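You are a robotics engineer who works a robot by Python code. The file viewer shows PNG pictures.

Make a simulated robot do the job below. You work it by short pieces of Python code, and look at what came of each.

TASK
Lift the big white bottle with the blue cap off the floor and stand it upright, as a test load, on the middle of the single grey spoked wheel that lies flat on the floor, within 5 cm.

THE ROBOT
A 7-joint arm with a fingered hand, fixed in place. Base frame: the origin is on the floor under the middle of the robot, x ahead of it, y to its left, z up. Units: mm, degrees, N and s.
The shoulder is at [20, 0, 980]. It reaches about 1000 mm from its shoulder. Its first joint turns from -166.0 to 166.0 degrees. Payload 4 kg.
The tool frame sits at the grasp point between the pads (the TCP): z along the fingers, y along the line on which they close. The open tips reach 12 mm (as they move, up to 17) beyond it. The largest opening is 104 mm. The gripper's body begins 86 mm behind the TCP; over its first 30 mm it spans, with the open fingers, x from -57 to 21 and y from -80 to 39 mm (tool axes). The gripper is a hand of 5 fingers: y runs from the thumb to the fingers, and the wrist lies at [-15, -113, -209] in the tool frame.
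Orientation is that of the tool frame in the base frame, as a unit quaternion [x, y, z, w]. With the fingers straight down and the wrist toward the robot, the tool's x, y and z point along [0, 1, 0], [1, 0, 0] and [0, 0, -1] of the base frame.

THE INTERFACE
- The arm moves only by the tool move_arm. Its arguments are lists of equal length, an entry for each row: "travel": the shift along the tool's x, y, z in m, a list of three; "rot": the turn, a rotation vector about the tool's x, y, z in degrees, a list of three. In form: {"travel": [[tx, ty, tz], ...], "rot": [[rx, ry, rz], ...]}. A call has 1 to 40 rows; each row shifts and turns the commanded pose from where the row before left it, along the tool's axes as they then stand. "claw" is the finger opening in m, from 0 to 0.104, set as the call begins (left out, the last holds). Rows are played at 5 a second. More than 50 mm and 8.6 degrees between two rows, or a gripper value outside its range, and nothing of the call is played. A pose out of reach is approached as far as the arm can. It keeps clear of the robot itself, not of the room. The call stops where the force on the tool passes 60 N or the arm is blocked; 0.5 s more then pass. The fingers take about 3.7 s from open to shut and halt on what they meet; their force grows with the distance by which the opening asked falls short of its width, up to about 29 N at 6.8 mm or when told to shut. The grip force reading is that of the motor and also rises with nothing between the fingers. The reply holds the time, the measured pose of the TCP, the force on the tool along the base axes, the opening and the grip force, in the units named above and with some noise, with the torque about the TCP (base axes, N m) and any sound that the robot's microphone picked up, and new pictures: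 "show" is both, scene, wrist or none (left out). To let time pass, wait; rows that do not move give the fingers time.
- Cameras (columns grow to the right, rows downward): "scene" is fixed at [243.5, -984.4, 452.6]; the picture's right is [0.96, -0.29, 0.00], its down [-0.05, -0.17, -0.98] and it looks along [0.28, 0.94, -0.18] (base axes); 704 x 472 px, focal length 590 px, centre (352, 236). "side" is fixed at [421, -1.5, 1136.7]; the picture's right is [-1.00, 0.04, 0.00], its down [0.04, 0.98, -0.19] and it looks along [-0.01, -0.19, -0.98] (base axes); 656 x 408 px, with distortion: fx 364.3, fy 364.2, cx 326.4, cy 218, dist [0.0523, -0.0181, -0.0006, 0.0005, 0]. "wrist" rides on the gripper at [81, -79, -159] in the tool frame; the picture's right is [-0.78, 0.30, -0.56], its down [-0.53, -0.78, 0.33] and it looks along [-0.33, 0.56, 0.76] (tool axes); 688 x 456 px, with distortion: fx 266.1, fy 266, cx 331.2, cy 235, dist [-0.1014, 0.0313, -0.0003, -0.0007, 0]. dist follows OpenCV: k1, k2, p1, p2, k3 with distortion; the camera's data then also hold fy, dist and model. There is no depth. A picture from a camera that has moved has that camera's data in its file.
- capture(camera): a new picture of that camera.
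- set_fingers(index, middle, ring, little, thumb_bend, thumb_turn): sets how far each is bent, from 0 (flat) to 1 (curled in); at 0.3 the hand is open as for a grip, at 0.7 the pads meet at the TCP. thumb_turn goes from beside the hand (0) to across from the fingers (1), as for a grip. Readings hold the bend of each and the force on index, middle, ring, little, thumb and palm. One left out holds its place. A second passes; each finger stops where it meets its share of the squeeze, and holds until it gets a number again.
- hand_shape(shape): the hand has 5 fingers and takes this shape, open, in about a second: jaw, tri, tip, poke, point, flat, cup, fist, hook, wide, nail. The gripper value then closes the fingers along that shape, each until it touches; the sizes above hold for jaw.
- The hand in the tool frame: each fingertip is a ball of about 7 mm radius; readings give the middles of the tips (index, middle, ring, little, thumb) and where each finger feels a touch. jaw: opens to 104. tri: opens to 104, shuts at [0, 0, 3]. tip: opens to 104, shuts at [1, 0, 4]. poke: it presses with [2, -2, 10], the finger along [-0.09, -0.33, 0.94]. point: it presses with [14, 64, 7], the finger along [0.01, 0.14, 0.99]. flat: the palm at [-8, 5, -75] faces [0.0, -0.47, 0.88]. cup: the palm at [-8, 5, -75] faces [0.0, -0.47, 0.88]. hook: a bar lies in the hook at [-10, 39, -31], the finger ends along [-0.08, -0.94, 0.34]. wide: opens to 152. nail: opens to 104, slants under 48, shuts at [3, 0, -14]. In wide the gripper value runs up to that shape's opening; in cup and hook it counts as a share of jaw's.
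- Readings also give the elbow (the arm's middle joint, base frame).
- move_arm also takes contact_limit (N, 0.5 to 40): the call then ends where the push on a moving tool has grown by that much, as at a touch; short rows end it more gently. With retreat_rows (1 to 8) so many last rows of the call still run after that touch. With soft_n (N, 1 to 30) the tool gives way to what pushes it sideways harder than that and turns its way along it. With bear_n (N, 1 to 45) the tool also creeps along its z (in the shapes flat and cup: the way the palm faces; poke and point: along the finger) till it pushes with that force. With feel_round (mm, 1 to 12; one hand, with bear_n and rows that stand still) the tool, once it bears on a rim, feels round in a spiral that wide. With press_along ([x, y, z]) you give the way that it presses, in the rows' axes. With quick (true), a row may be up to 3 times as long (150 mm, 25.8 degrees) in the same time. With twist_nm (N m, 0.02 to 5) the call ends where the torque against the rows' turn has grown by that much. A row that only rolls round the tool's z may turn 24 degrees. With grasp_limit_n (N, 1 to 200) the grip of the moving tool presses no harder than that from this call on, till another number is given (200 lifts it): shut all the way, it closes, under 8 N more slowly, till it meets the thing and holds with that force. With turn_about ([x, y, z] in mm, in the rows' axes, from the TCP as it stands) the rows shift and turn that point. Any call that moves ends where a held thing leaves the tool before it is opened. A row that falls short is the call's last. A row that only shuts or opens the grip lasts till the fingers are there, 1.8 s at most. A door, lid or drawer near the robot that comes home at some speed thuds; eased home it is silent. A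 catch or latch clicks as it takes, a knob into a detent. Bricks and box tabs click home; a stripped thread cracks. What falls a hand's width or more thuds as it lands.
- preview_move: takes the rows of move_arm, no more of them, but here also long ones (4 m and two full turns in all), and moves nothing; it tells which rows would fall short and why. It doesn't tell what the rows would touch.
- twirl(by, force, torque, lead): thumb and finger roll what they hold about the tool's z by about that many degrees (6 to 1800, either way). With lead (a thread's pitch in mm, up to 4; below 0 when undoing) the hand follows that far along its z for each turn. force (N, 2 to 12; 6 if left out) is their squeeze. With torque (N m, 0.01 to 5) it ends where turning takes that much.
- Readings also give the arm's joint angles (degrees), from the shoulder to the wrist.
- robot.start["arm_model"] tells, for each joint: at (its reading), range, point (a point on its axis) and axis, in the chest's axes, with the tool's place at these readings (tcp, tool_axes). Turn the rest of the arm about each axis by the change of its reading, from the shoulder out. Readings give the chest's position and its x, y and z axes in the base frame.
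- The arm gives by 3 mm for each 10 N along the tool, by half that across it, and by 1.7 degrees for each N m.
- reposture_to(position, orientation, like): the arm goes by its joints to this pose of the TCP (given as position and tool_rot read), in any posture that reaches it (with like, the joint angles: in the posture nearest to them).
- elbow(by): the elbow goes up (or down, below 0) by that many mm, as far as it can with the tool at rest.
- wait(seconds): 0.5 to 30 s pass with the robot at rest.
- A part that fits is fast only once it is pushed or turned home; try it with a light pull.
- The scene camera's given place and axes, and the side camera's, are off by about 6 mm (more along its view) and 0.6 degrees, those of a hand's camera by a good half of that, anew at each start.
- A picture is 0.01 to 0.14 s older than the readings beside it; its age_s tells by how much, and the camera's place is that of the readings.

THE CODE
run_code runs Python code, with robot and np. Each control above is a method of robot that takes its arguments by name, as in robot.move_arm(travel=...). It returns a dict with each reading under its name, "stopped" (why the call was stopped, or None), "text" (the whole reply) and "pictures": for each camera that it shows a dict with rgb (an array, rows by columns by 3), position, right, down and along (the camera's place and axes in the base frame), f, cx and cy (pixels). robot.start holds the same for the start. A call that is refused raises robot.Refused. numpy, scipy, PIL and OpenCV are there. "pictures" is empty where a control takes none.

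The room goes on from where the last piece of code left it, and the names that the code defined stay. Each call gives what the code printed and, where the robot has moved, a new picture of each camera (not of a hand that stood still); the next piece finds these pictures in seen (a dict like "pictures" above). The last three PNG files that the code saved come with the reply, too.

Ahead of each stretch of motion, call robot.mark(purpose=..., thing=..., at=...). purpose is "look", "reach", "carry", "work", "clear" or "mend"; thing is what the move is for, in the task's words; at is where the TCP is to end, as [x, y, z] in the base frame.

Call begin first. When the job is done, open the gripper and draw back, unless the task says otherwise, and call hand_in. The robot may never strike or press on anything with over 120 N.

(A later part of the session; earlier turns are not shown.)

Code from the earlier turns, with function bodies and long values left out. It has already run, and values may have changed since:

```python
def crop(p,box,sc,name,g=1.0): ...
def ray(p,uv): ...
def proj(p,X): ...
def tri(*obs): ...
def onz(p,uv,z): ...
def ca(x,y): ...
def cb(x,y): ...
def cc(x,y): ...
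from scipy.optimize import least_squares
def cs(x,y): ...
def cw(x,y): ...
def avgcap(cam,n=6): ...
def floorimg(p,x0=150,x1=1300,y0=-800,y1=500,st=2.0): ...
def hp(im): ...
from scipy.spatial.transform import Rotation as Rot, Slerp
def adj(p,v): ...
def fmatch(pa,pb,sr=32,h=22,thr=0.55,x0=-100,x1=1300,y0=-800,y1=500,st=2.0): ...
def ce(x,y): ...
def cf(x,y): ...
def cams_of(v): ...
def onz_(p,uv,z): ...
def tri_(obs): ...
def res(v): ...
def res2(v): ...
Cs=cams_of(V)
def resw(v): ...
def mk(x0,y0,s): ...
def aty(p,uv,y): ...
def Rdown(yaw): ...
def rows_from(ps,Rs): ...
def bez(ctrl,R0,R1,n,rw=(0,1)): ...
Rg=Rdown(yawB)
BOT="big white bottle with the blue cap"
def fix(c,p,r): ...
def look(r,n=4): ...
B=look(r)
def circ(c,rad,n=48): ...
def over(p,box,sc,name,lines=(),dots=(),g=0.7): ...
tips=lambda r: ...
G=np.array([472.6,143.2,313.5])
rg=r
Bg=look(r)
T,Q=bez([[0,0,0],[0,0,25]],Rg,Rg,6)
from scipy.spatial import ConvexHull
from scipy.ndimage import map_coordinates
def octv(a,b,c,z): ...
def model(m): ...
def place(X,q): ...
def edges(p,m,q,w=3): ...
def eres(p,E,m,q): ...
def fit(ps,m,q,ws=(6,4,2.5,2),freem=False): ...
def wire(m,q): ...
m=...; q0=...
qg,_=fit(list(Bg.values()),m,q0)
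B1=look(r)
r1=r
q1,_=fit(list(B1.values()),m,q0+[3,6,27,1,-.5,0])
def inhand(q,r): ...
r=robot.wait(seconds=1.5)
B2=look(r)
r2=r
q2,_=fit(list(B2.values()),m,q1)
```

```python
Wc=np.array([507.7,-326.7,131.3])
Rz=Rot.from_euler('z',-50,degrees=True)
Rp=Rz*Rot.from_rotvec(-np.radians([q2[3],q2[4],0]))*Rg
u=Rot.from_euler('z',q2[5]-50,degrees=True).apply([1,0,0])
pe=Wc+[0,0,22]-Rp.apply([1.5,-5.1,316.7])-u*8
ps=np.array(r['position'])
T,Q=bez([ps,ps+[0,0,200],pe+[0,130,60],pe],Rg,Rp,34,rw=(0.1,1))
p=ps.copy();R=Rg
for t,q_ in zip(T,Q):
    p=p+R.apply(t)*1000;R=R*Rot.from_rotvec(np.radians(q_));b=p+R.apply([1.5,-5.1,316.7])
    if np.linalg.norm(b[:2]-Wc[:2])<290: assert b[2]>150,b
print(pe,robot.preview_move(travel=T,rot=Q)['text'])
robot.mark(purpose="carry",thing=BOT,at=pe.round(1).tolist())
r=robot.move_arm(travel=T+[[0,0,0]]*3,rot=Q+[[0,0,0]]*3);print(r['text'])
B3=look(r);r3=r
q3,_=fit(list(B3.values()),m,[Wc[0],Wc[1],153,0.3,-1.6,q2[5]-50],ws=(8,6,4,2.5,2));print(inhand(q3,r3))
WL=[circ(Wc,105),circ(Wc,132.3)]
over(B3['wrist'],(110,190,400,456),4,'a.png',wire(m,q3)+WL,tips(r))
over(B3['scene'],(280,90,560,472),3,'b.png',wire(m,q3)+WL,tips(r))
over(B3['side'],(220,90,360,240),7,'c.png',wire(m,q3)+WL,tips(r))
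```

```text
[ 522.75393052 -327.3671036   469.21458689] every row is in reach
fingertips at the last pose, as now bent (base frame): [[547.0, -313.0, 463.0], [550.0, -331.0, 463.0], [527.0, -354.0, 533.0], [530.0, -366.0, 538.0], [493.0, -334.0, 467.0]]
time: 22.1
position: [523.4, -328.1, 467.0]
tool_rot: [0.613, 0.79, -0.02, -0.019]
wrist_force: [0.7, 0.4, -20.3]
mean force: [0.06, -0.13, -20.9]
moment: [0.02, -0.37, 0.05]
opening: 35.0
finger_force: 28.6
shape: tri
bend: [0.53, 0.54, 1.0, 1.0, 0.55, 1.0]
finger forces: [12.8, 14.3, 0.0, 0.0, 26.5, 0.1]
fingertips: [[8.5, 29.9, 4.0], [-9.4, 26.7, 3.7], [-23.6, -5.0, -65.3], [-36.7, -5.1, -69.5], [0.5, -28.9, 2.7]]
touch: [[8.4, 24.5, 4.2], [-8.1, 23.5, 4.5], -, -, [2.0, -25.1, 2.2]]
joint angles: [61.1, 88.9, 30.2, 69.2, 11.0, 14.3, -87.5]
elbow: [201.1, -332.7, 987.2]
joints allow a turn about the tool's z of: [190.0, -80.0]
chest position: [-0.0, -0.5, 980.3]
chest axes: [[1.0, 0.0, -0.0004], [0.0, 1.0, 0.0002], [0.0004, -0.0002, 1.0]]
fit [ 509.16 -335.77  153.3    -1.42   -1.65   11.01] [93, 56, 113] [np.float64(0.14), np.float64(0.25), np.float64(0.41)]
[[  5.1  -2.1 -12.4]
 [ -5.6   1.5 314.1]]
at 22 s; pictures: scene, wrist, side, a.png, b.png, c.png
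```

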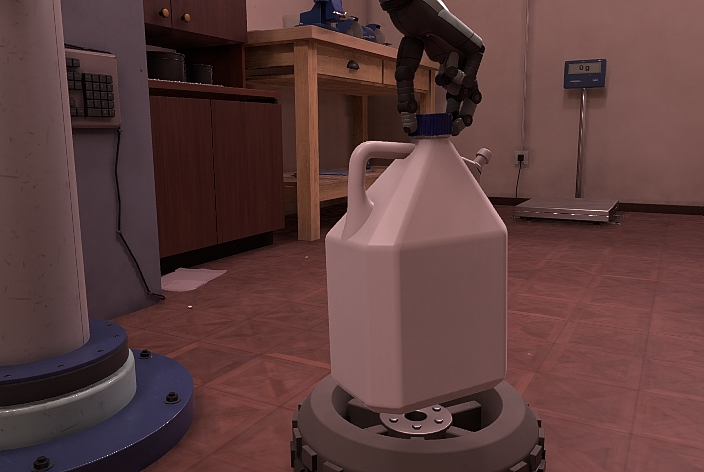

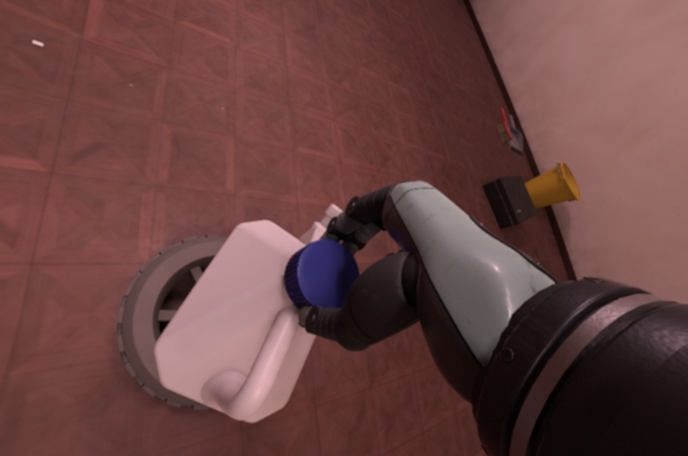

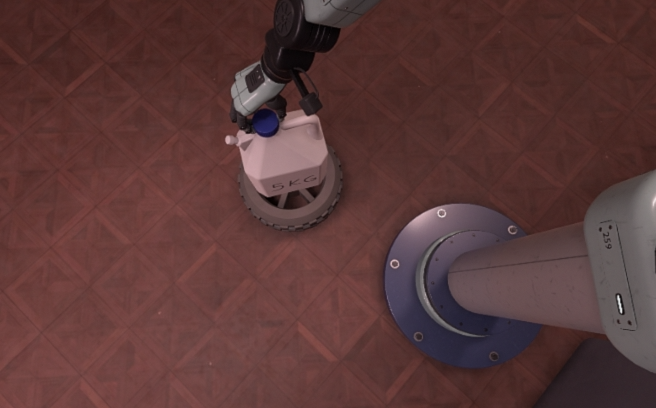

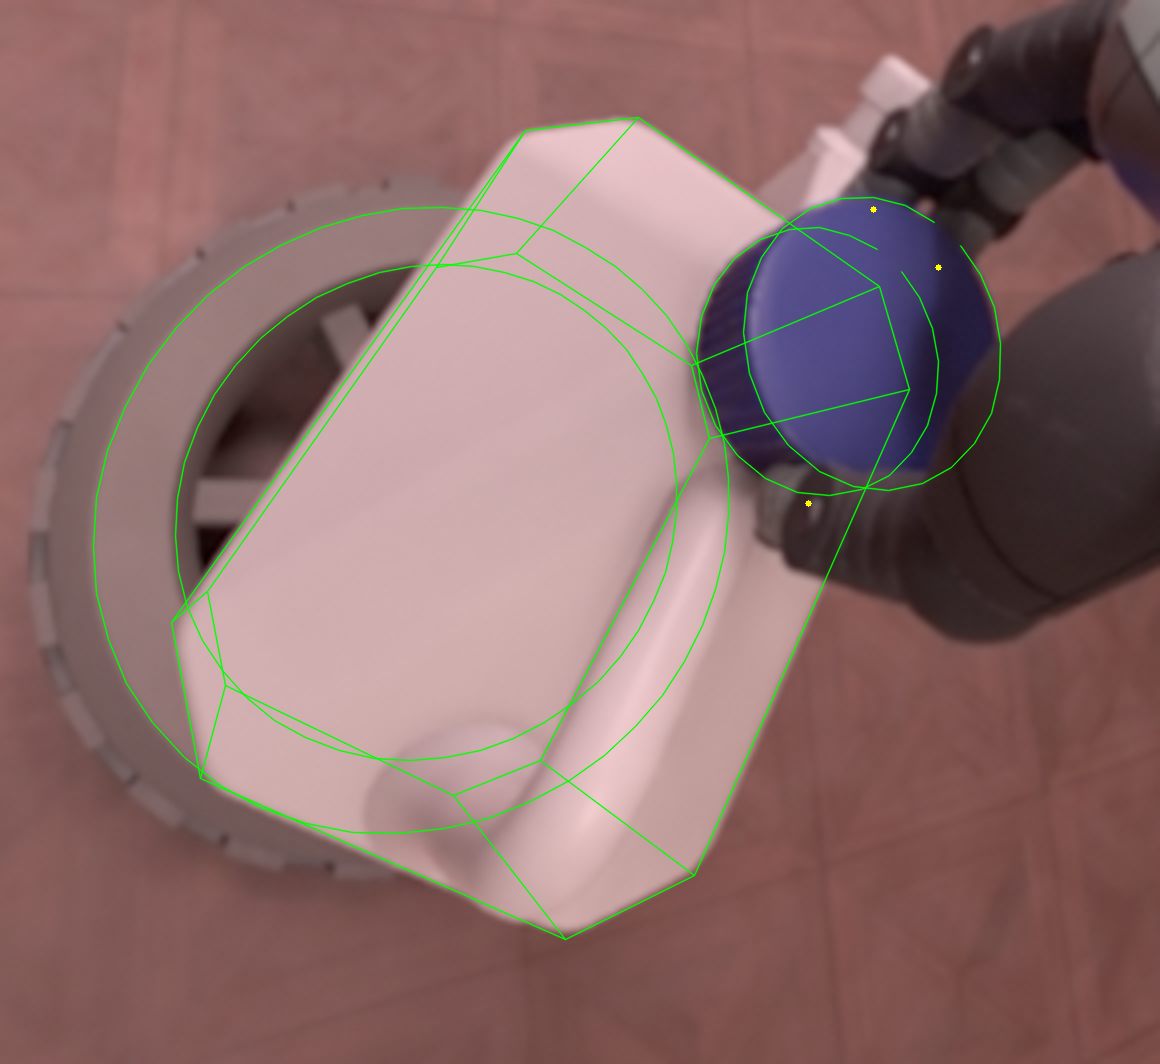

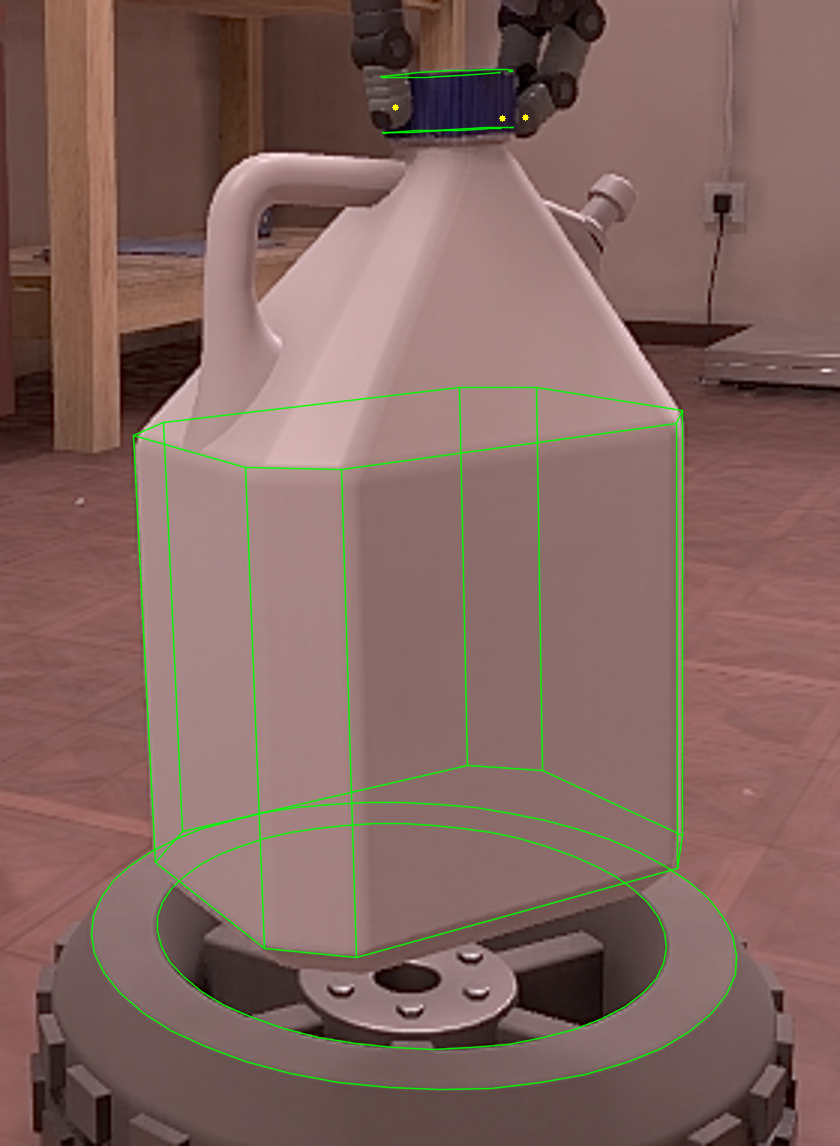

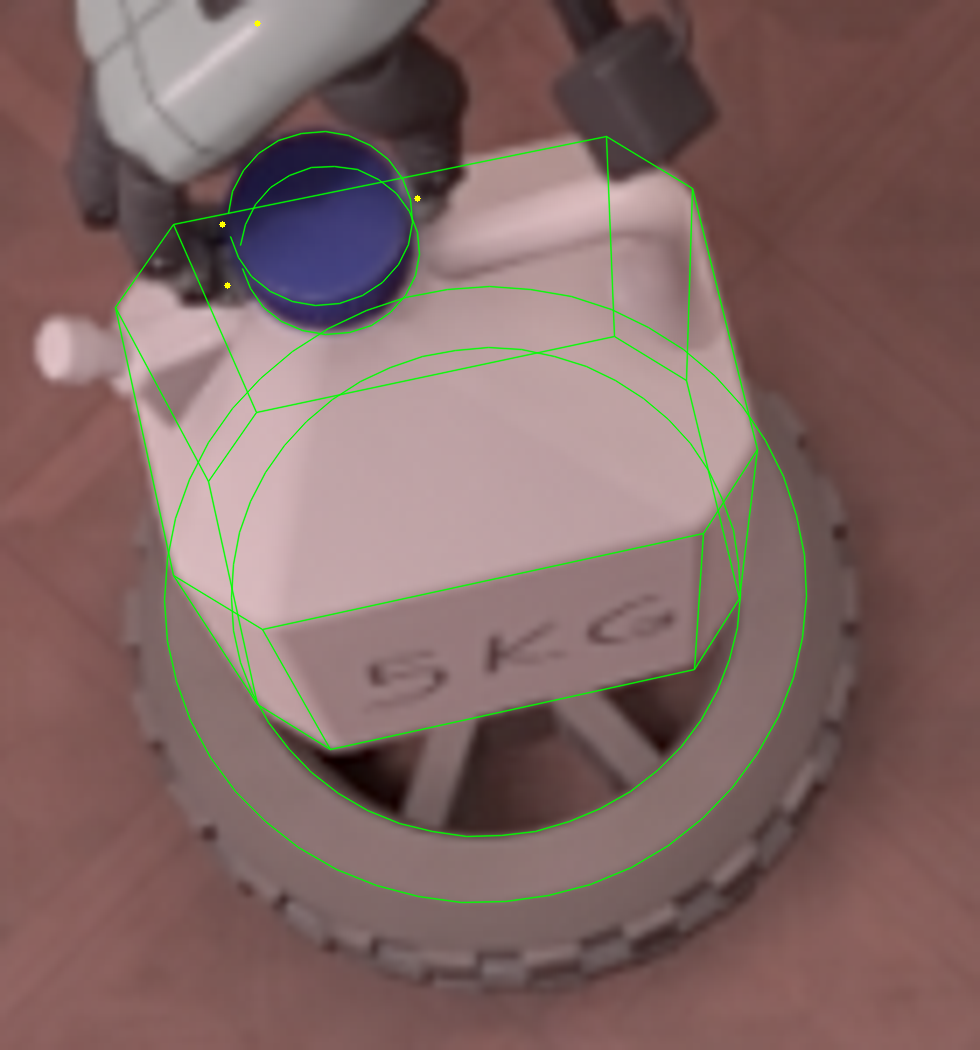

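```python
qa,_=fit([B3['scene'],B3['side']],m,q3,ws=(3,2,2))
qb,_=fit([B3['wrist']],m,q3,ws=(3,2,2))
qc,_=fit([B3['scene'],B3['wrist']],m,q3,ws=(3,2,2))
# free the shape, over all views together
sets=[([Cs['scene'],Cs['side'],B['wrist']],q0),(list(B2.values()),q2),(list(B3.values()),q3)]
v=np.r_[m,q0,q2,q3]
for it in range(3):
    Es=[[edges(p,v[:7],v[7+6*k:13+6*k],2.5) for p in ps_] for k,(ps_,_) in enumerate(sets)]
    f=lambda v:np.concatenate([eres(p,E,v[:7],v[7+6*k:13+6*k]) for k,(ps_,_) in enumerate(sets) for p,E in zip(ps_,Es[k])]+[v[9:12]*100])
    v=least_squares(f,v,loss='cauchy',f_scale=.5).x
print(v[:7].round(1),v[7:].reshape(3,6).round(2))
over(B3['scene'],(310,210,530,440),5,'a.png',g=0.8)
over(B3['side'],(220,90,360,240),7,'b.png',g=0.9)
```

```text
fit [ 508.45 -336.45  153.39   -1.56   -1.32   10.93] [96, 57] [np.float64(0.05), np.float64(0.28)]
fit [ 506.87 -333.55  151.57   -0.89   -1.05   11.85] [111] [np.float64(0.21)]
fit [ 509.26 -335.6   153.31   -1.39   -1.69   10.95] [94, 113] [np.float64(0.15), np.float64(0.43)]
[ 98.5  71.4  24.8  13.7 188.6  21.2  25.5] [[ 463.75  124.81    0.      0.      0.     64.17]
 [ 472.05  138.56   23.34    2.5    -1.91   61.41]
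 [ 509.37 -335.6   153.12   -1.36   -1.64   11.55]]
at 22 s; pictures: a.png, b.png
```

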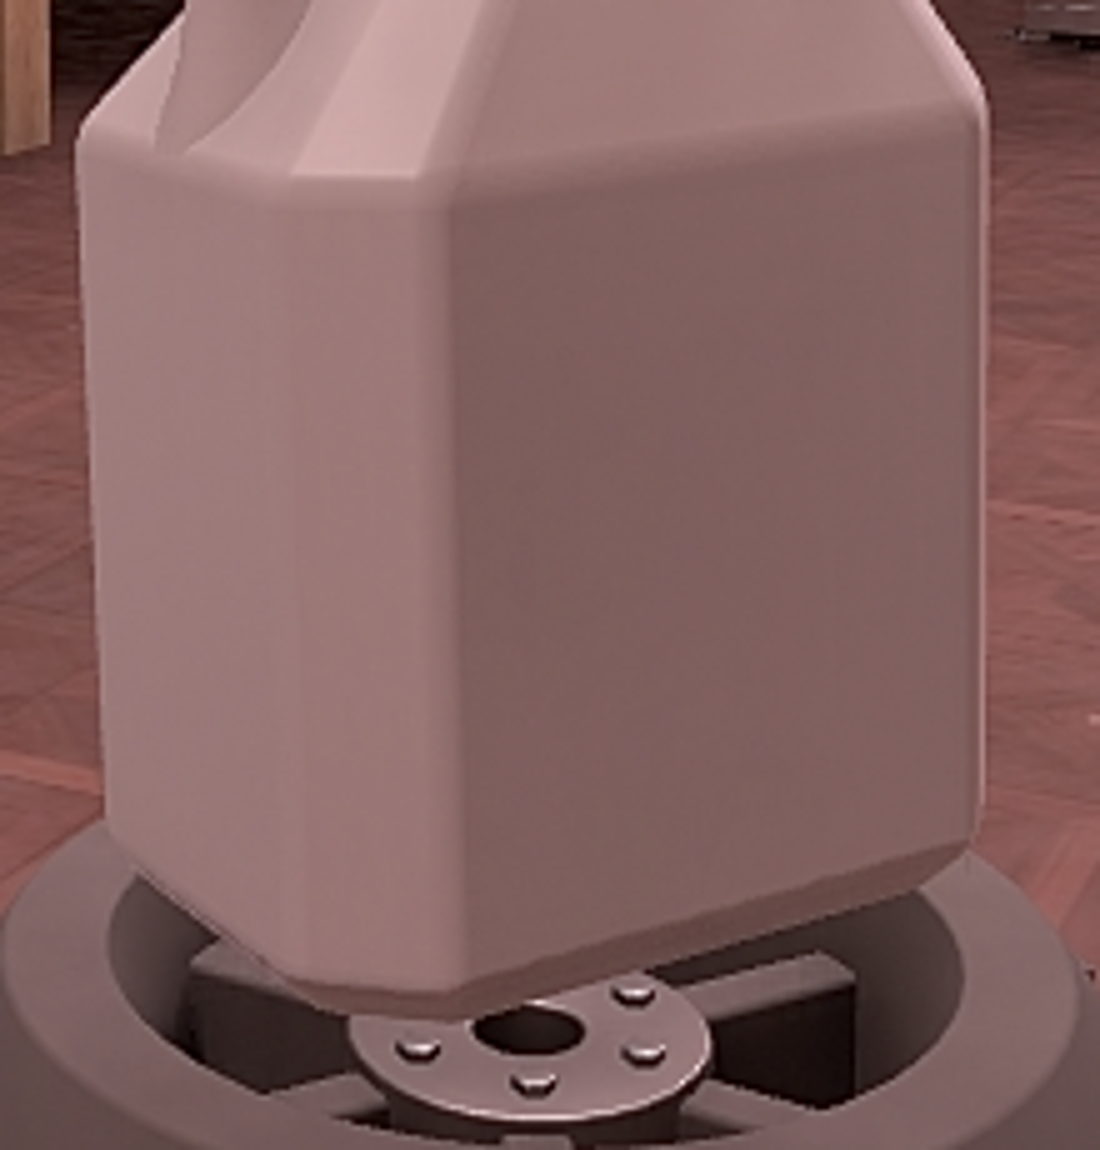

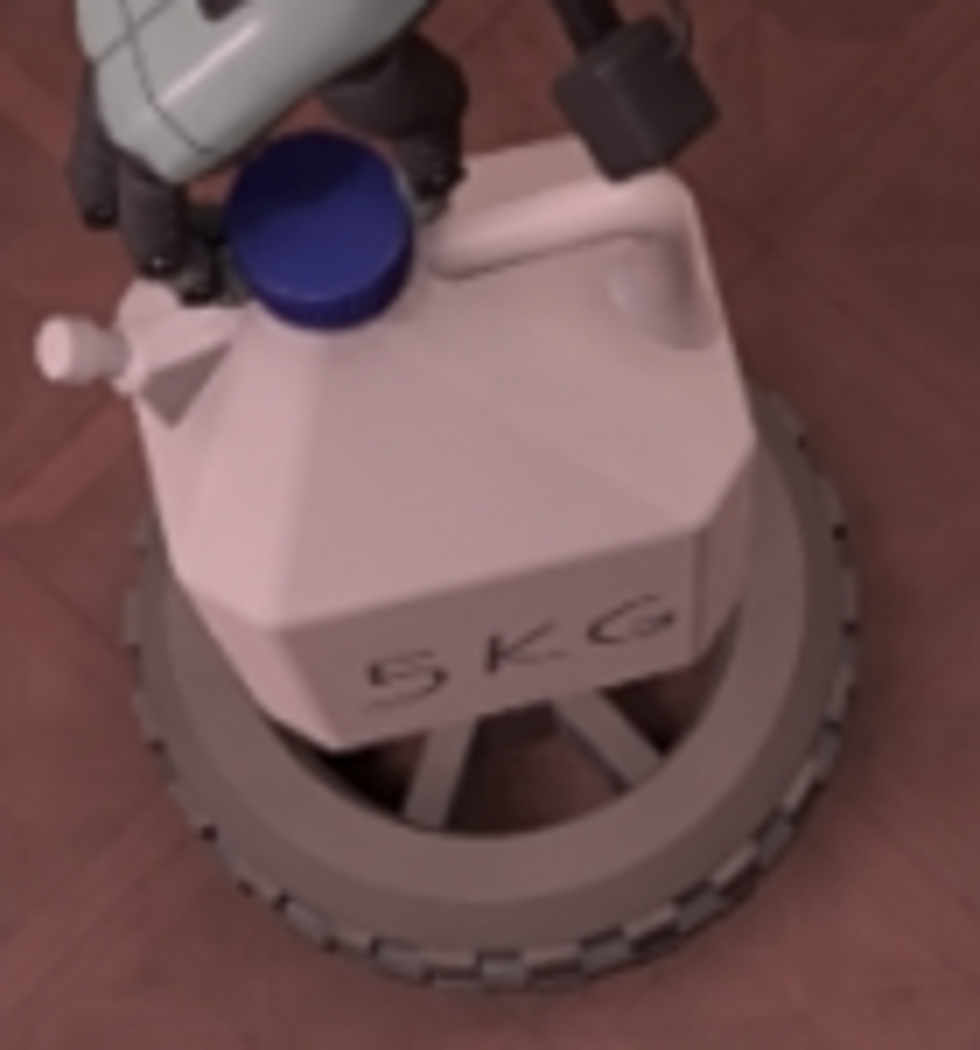

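```python
m=v[:7];q3=v[19:25]
u=Rot.from_euler('z',q3[5],degrees=True).apply([1,0,0]);vv=np.cross([0,0,1],u)
Rp2=Rot.from_rotvec(np.radians(2.0*vv+1.5*u))*Rp
dp=np.array([5.5,7.0,-21])
robot.mark(purpose="carry",thing=BOT,at=(np.array(r['position'])+dp).round(1).tolist())
T,Q=bez([[0,0,0],dp*[1,1,.5],dp],Rp,Rp2,9)
r=robot.move_arm(travel=T+[[0,0,0]]*3,rot=Q+[[0,0,0]]*3);print(r['text'])
B4=look(r);r4=r
q4,_=fit(list(B4.values()),m,[Wc[0],Wc[1],132,-0.8,-.5,q3[5]],ws=(6,4,2.5,2));print(inhand(q4,r4))
fit([B4['scene'],B4['side']],m,q4,ws=(3,2,2))
over(B4['scene'],(280,90,560,472),3,'b.png',wire(m,q4)+WL,tips(r))
over(B4['side'],(220,90,360,240),7,'c.png',wire(m,q4)+WL,tips(r))
```

```text
time: 25.5
position: [527.7, -322.6, 447.4]
tool_rot: [0.611, 0.79, -0.021, -0.042]
wrist_force: [0.2, 1.3, -21.4]
mean force: [0.11, 0.16, -21.26]
moment: [0.1, -0.42, -0.01]
opening: 34.9
finger_force: 29.2
shape: tri
bend: [0.53, 0.55, 1.0, 1.0, 0.55, 1.0]
finger forces: [13.2, 14.7, 0.0, 0.0, 26.8, 0.0]
fingertips: [[8.5, 29.9, 4.0], [-9.4, 26.7, 3.7], [-23.6, -5.0, -65.3], [-36.7, -5.1, -69.5], [0.5, -28.9, 2.7]]
touch: [[8.2, 25.3, 3.9], [-7.7, 23.2, 4.4], -, -, [1.7, -25.1, 2.2]]
joint angles: [57.5, 91.3, 27.4, 64.4, 13.6, 17.4, -86.6]
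elbow: [224.2, -319.4, 973.0]
joints allow a turn about the tool's z of: [170.0, -60.0]
chest position: [-0.0, -0.5, 980.3]
chest axes: [[1.0, 0.0, -0.0004], [0.0, 1.0, 0.0002], [0.0004, -0.0002, 1.0]]
fit [ 5.0866e+02 -3.1894e+02  1.3049e+02  5.0000e-01 -3.6000e-01  1.1760e+01] [93, 65, 123] [np.float64(0.18), np.float64(0.24), np.float64(0.22)]
[[ 5.400e+00  2.000e-01 -9.100e+00]
 [-4.600e+00  9.400e+00  3.173e+02]]
fit [ 5.0816e+02 -3.1983e+02  1.2970e+02  5.5000e-01 -2.6000e-01  1.1810e+01] [90, 64] [np.float64(0.11), np.float64(0.14)]
at 26 s; pictures: scene, wrist, side, b.png, c.png
```

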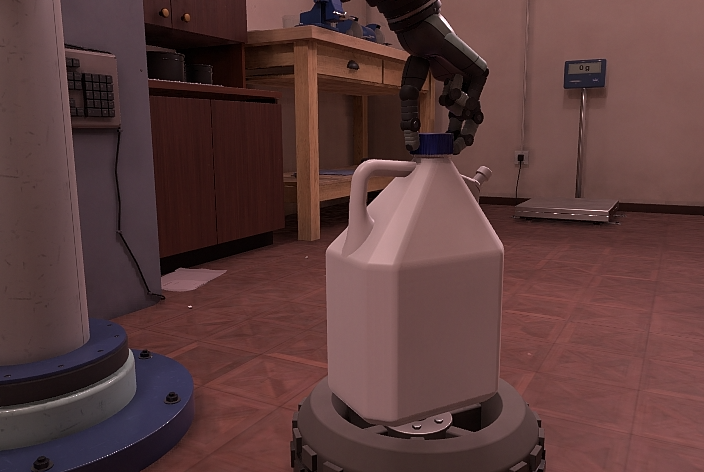

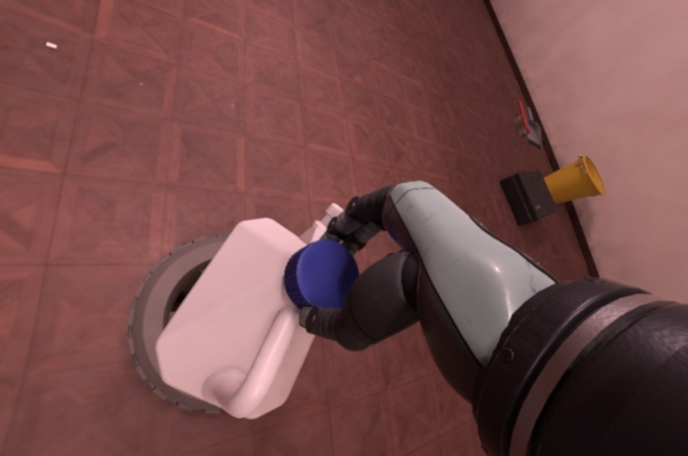

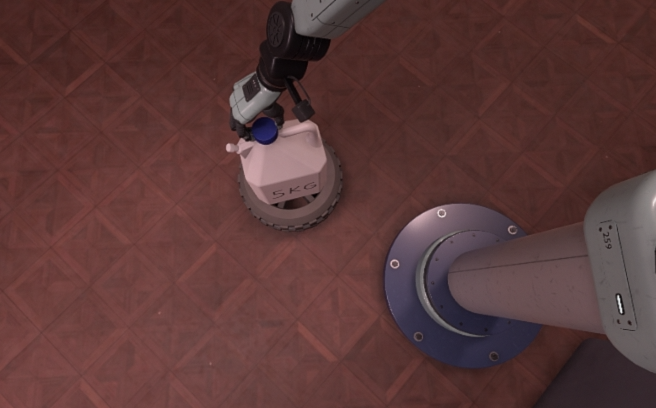

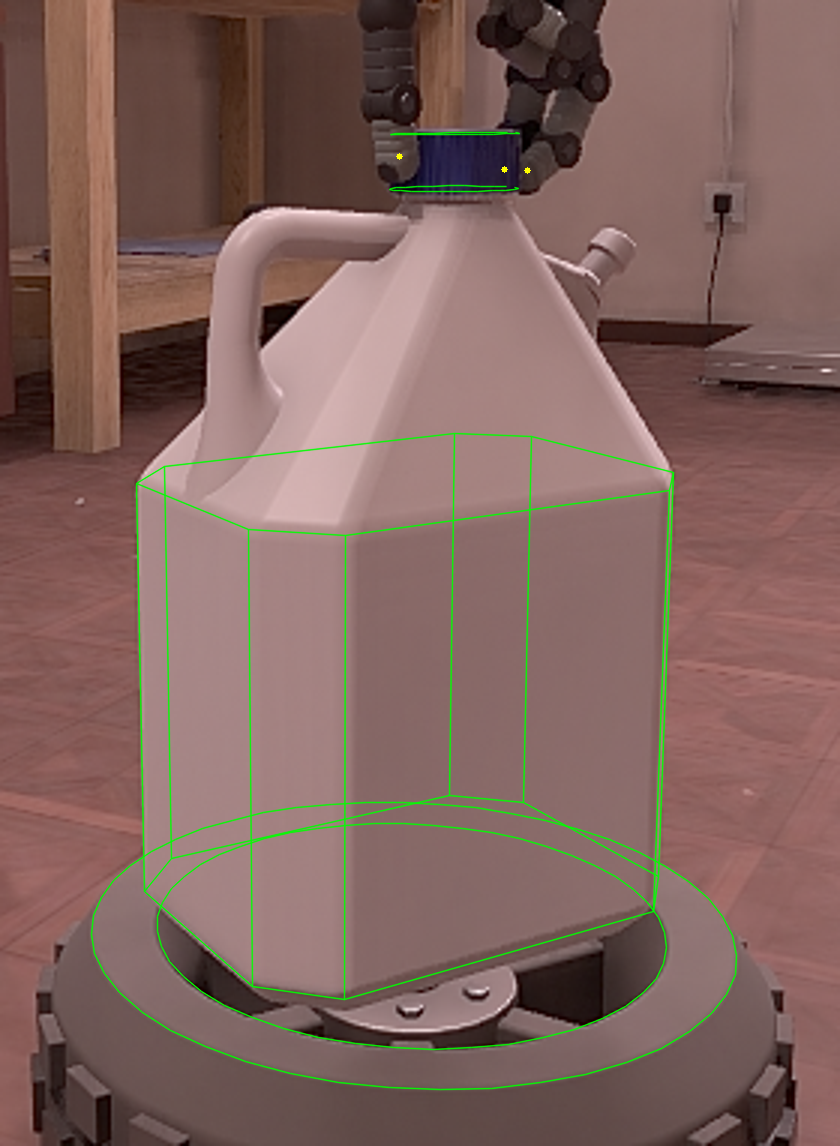

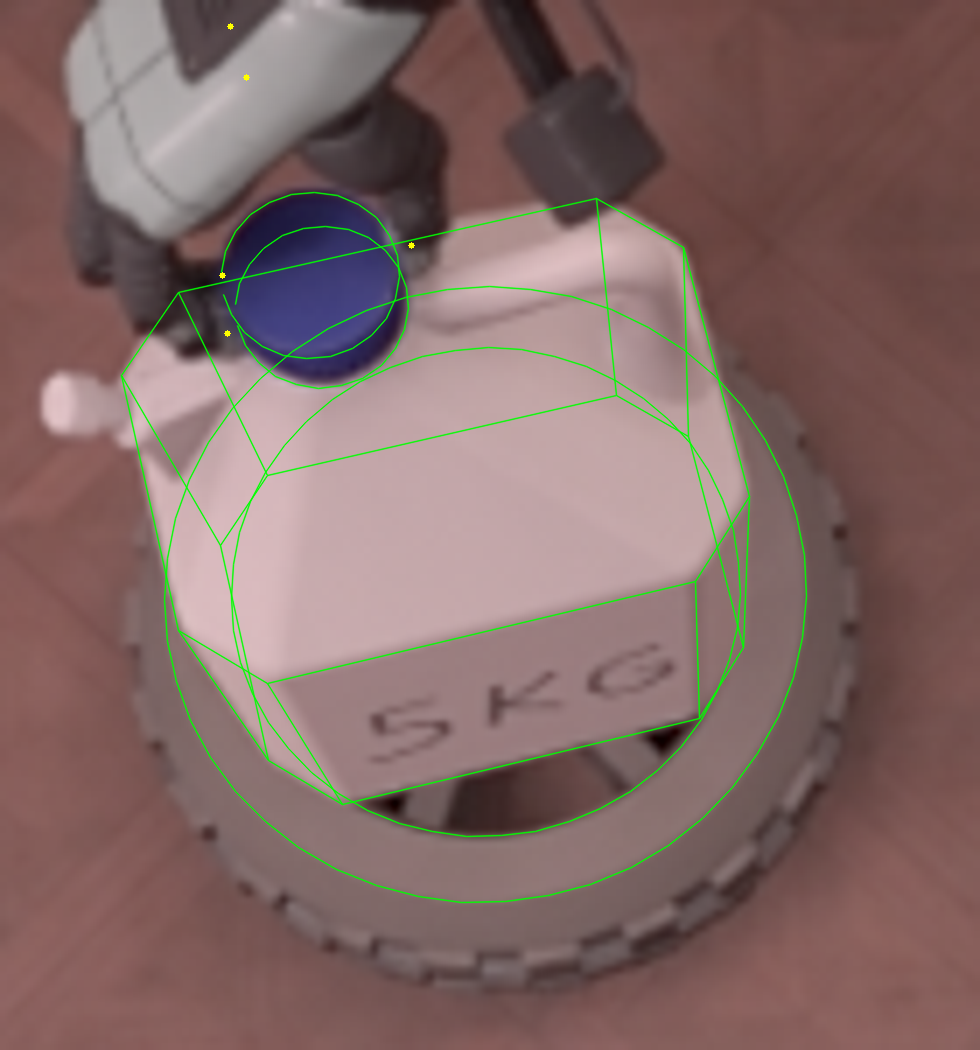

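```python
Rp3=Rot.from_rotvec(np.radians([-0.45,0.1,0]))*Rp2
dp=np.array([-0.4,-4.5,-7])
robot.mark(purpose="carry",thing=BOT,at=(np.array(r['position'])+dp).round(1).tolist())
T,Q=bez([[0,0,0],dp*[1,1,.3],dp],Rp2,Rp3,6)
r=robot.move_arm(travel=T+[[0,0,0]]*2,rot=Q+[[0,0,0]]*2,contact_limit=6);print(r['text'])
B5=look(r);r5=r
q5,_=fit(list(B5.values()),m,[Wc[0],Wc[1],123,0,-.2,q4[5]],ws=(6,4,2.5,2));print(inhand(q5,r5))
np.set_printoptions(suppress=True)
fit([B5['scene'],B5['side']],m,q5,ws=(3,2,2))
over(B5['scene'],(280,300,560,472),4,'b.png')
over(B5['side'],(220,90,360,240),7,'c.png',wire(m,q5)+WL,tips(r))
```

```text
time: 27.9
position: [527.1, -326.1, 440.9]
tool_rot: [0.611, 0.79, -0.029, -0.044]
wrist_force: [-0.5, 0.2, -20.3]
mean force: [0.38, 0.07, -20.1]
moment: [0.06, -0.46, 0.02]
opening: 35.0
finger_force: 28.8
shape: tri
bend: [0.53, 0.55, 1.0, 1.0, 0.55, 1.0]
finger forces: [13.3, 15.1, 0.0, 0.1, 27.0, 0.1]
fingertips: [[8.5, 29.9, 4.0], [-9.4, 26.7, 3.7], [-23.6, -5.0, -65.3], [-36.7, -5.1, -69.5], [0.5, -28.9, 2.7]]
touch: [[8.1, 24.5, 4.1], [-7.6, 22.8, 3.7], -, -, [1.7, -25.1, 3.6]]
joint angles: [57.3, 92.0, 27.5, 63.3, 10.8, 17.5, -84.3]
elbow: [225.6, -321.1, 966.0]
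joints allow a turn about the tool's z of: [170.0, -60.0]
chest position: [-0.0, -0.5, 980.3]
chest axes: [[1.0, 0.0, -0.0003], [0.0, 1.0, 0.0002], [0.0003, -0.0002, 1.0]]
fit [ 508.33 -330.59  124.63   -0.86   -0.63   11.76] [95, 61, 124] [np.float64(0.27), np.float64(0.27), np.float64(0.35)]
[[  5.3  -1.3  -9.6]
 [-10.4  12.3 316.4]]
fit [ 508.02 -330.26  124.09   -0.7    -0.32   11.74] [88, 60] [np.float64(0.1), np.float64(0.2)]
at 28 s; pictures: scene, wrist, side, b.png, c.png
```

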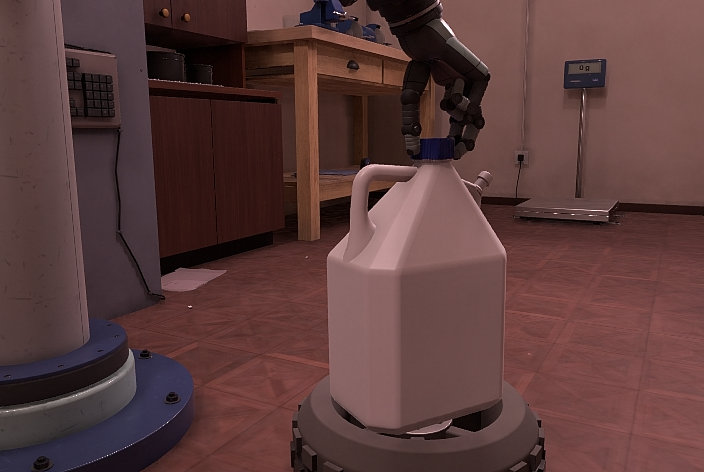

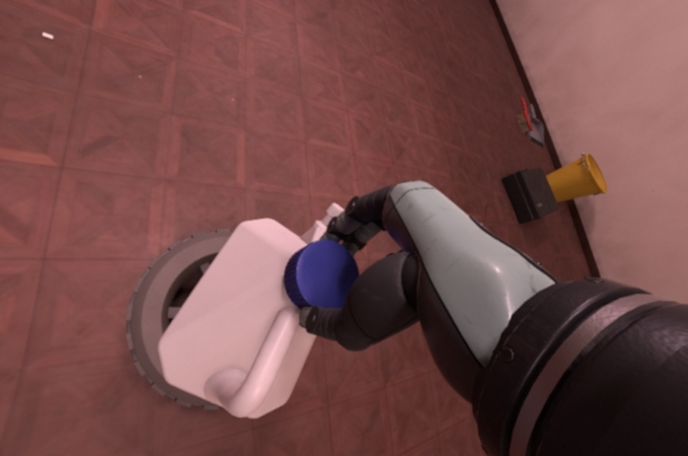

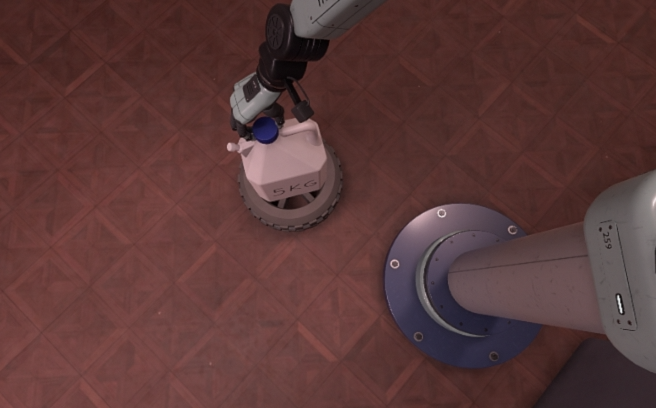

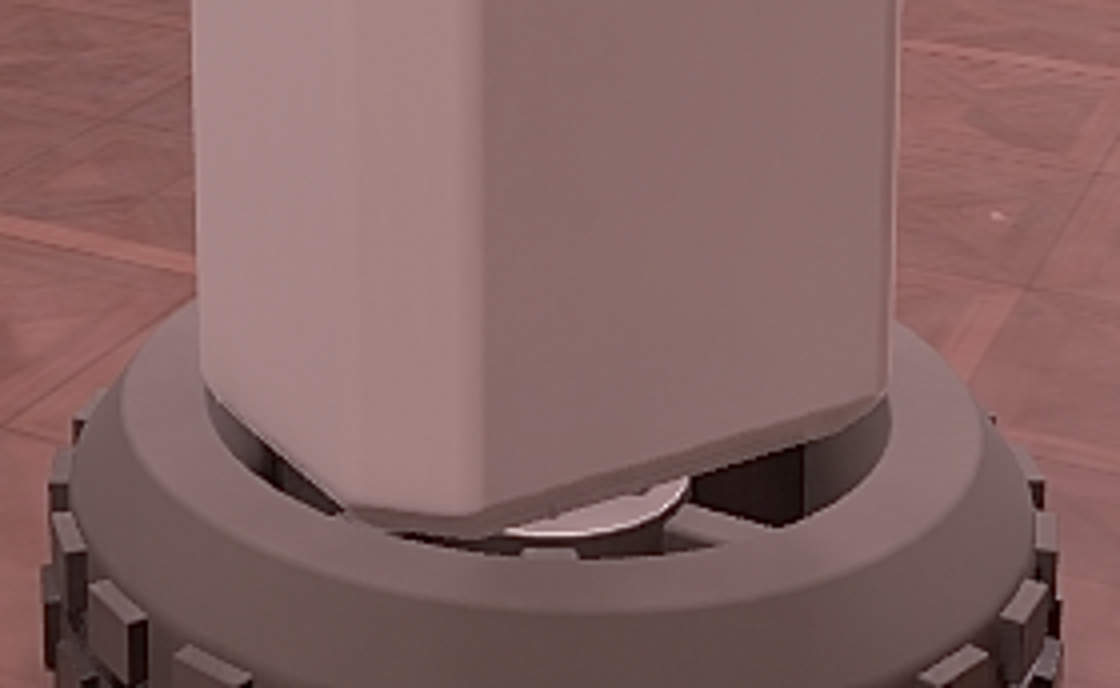

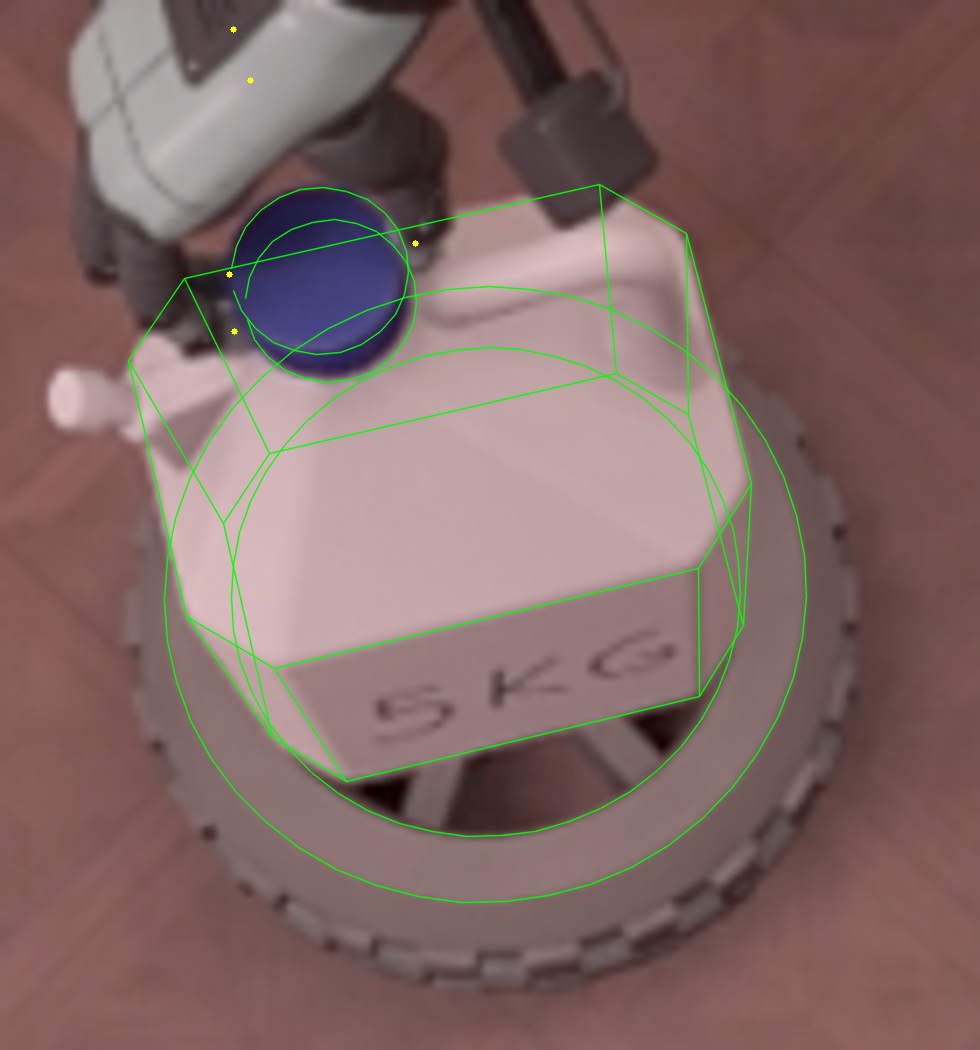

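```python
dp=np.array([1.0,0,-12])
robot.mark(purpose="carry",thing=BOT,at=(np.array(r['position'])+dp).round(1).tolist())
n=8
r=robot.move_arm(travel=[(Rp3.inv().apply(dp)/1000/n).tolist()]*n+[[0,0,0]]*2,rot=[[0,0,0]]*(n+2),contact_limit=18);print(r['text'])
B6=look(r);r6=r
q6,_=fit(list(B6.values()),m,[Wc[0],Wc[1],120,0,-.2,q4[5]],ws=(6,4,2.5,2));print(inhand(q6,r6))
fit([B6['scene'],B6['side']],m,q6,ws=(3,2,2))
over(B6['scene'],(280,300,560,472),4,'b.png',WL)
over(B6['side'],(220,90,360,240),7,'c.png',wire(m,q6)+WL,tips(r))
```

```text
time: 29.9
position: [527.9, -325.4, 440.4]
tool_rot: [0.611, 0.79, -0.029, -0.043]
wrist_force: [1.1, 1.3, -15.1]
moment: [0.06, -0.39, 0.01]
opening: 35.6
finger_force: 28.7
shape: tri
bend: [0.53, 0.55, 1.0, 1.0, 0.55, 1.0]
finger forces: [14.3, 14.4, 0.0, 0.0, 26.8, 0.1]
fingertips: [[8.5, 29.9, 4.0], [-9.4, 26.8, 2.4], [-23.6, -5.0, -65.3], [-36.7, -5.1, -69.5], [0.5, -28.9, 2.7]]
touch: [[8.9, 24.9, 3.8], [-8.5, 23.2, 3.5], -, -, [2.4, -25.5, 3.0]]
joint angles: [57.1, 92.1, 27.4, 63.0, 10.7, 17.6, -84.0]
elbow: [226.4, -321.3, 966.0]
joints allow a turn about the tool's z of: [170.0, -60.0]
chest position: [-0.1, -0.4, 980.3]
chest axes: [[1.0, 0.0, -0.0003], [0.0, 1.0, 0.0002], [0.0003, -0.0002, 1.0]]
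stopped in row 7: the force on the tool changed by as much as was asked; the commanded pose now lies on the row's line, as far along as the tool got
fit [ 508.36 -329.68  126.32   -0.55   -0.56   11.76] [88, 61, 121] [np.float64(0.23), np.float64(0.25), np.float64(0.28)]
[[  3.9  -2.3 -11.8]
 [ -9.5  11.  314.4]]
fit [ 507.97 -329.84  126.27   -0.67   -0.27   11.53] [88, 62] [np.float64(0.09), np.float64(0.24)]
at 30 s; pictures: scene, wrist, side, b.png, c.png
```

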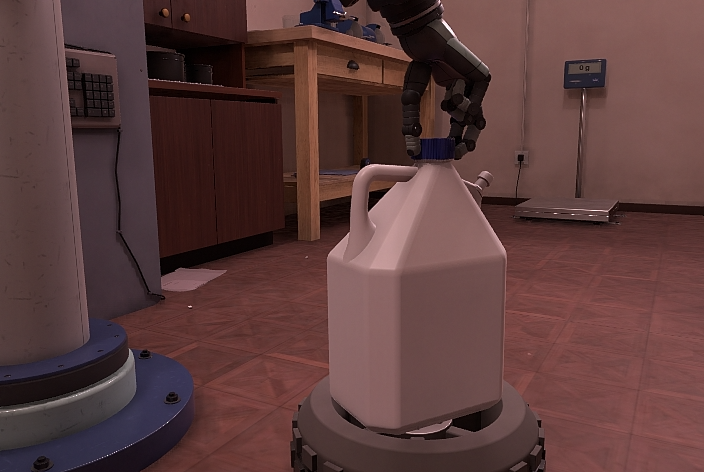

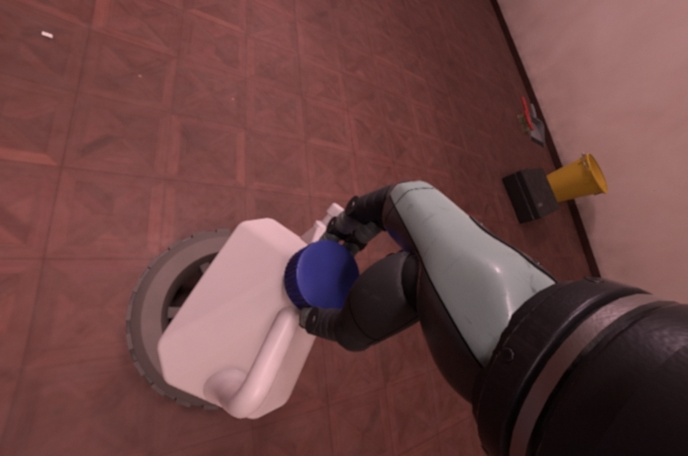

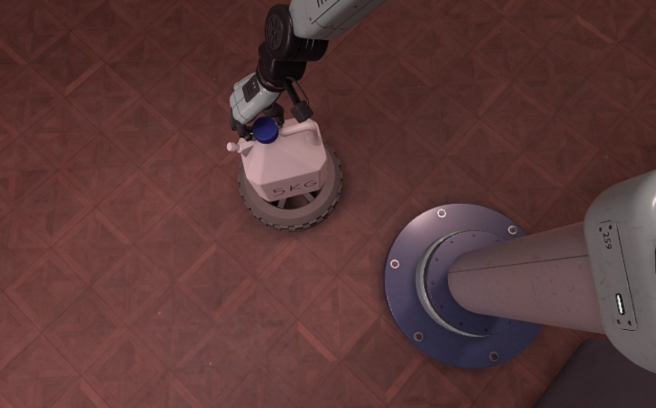

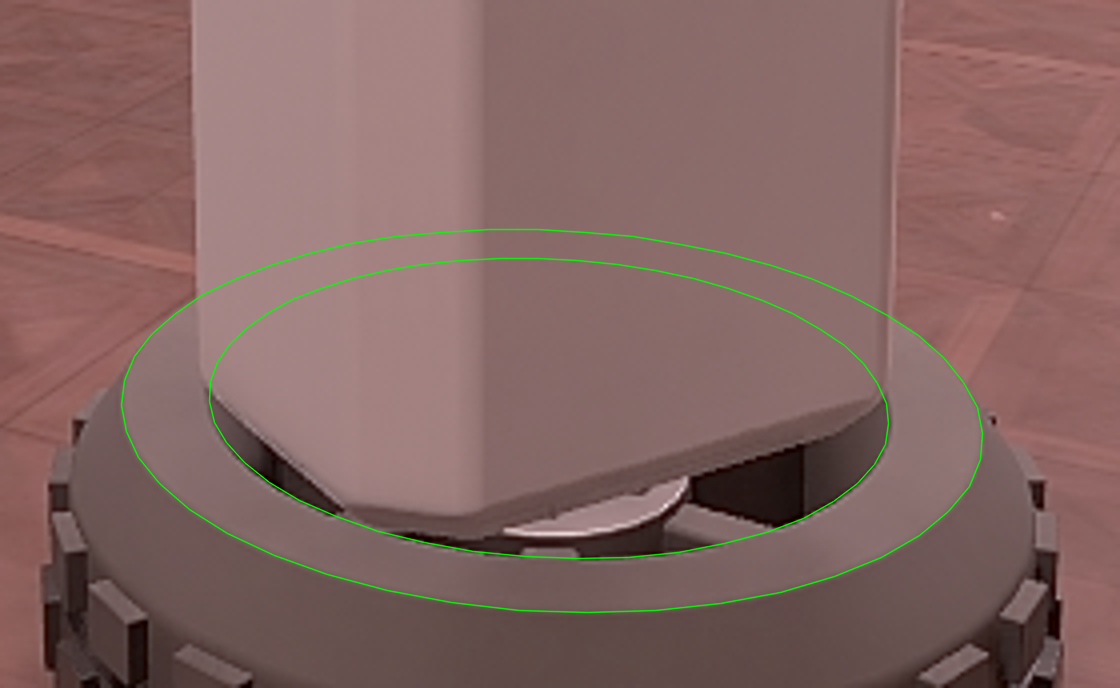

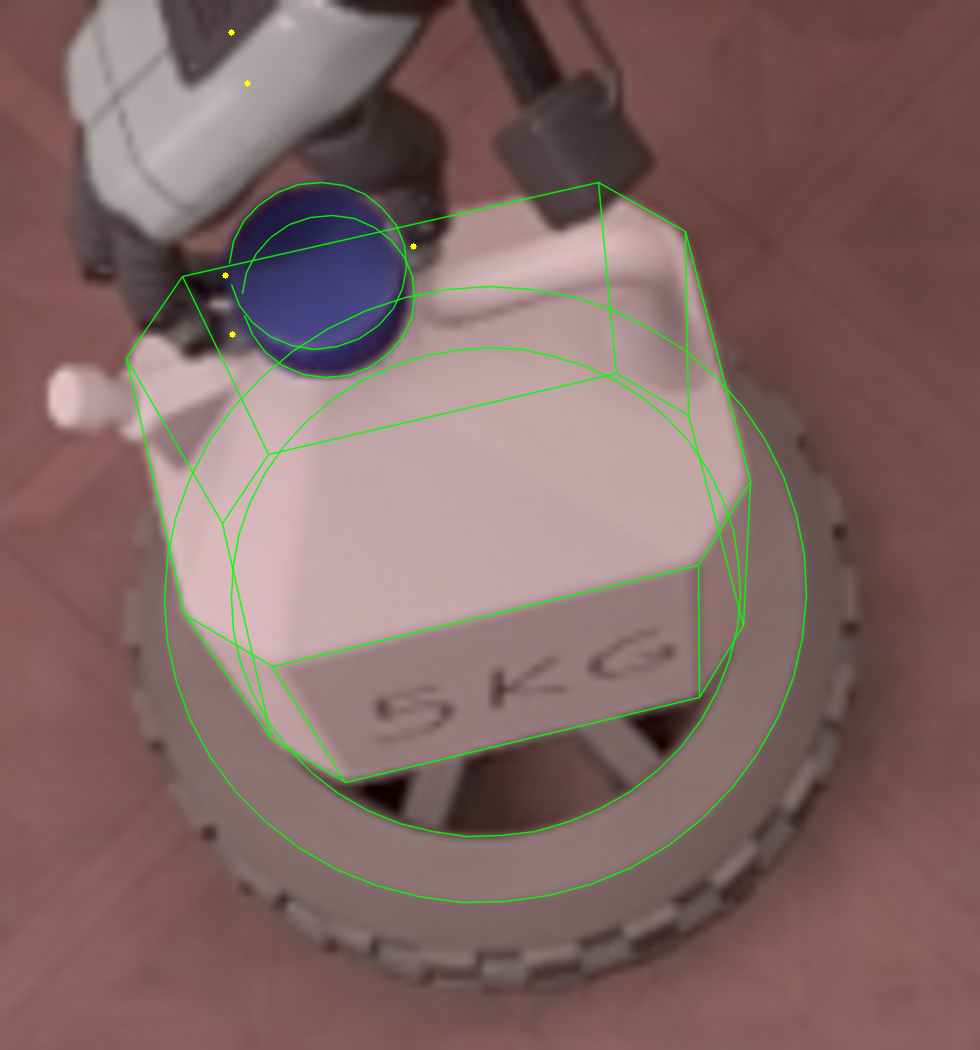

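```python
dp=np.array([0,0,-6.])
robot.mark(purpose="carry",thing=BOT,at=(np.array(r['position'])+dp).round(1).tolist())
n=4
r=robot.move_arm(travel=[(Rp3.inv().apply(dp)/1000/n).tolist()]*n+[[0,0,0]]*3,rot=[[0,0,0]]*(n+3));print(r['text'])
B7=look(r);r7=r
q7,_=fit([B7['scene'],B7['side']],m,q6,ws=(5,3,2,2))
```

```text
time: 31.4
position: [527.8, -326.1, 438.2]
tool_rot: [0.611, 0.79, -0.029, -0.043]
wrist_force: [0.0, 1.2, -1.6]
mean force: [1.1, 1.26, -2.92]
moment: [0.08, -0.39, 0.04]
opening: 35.3
finger_force: 29.3
shape: tri
bend: [0.54, 0.56, 1.0, 1.0, 0.55, 1.0]
finger forces: [14.1, 14.7, 0.1, 0.0, 28.2, 0.0]
fingertips: [[8.9, 28.6, 4.1], [-9.4, 26.8, 2.4], [-23.6, -5.0, -65.3], [-36.7, -5.1, -69.5], [1.7, -30.4, 3.1]]
touch: [[8.6, 23.7, 4.2], [-8.4, 23.0, 3.4], -, -, [2.5, -24.6, 3.0]]
joint angles: [57.3, 92.3, 27.5, 62.8, 10.6, 17.6, -84.2]
elbow: [226.0, -320.2, 964.6]
joints allow a turn about the tool's z of: [160.0, -60.0]
chest position: [-0.3, -0.3, 980.3]
chest axes: [[1.0, 0.0, 0.0], [0.0, 1.0, 0.0], [0.0, 0.0, 1.0]]
fit [ 508.39 -329.87  124.18   -0.44   -0.49   11.72] [88, 61] [np.float64(0.09), np.float64(0.17)]
at 31 s; pictures: scene, wrist, side
```

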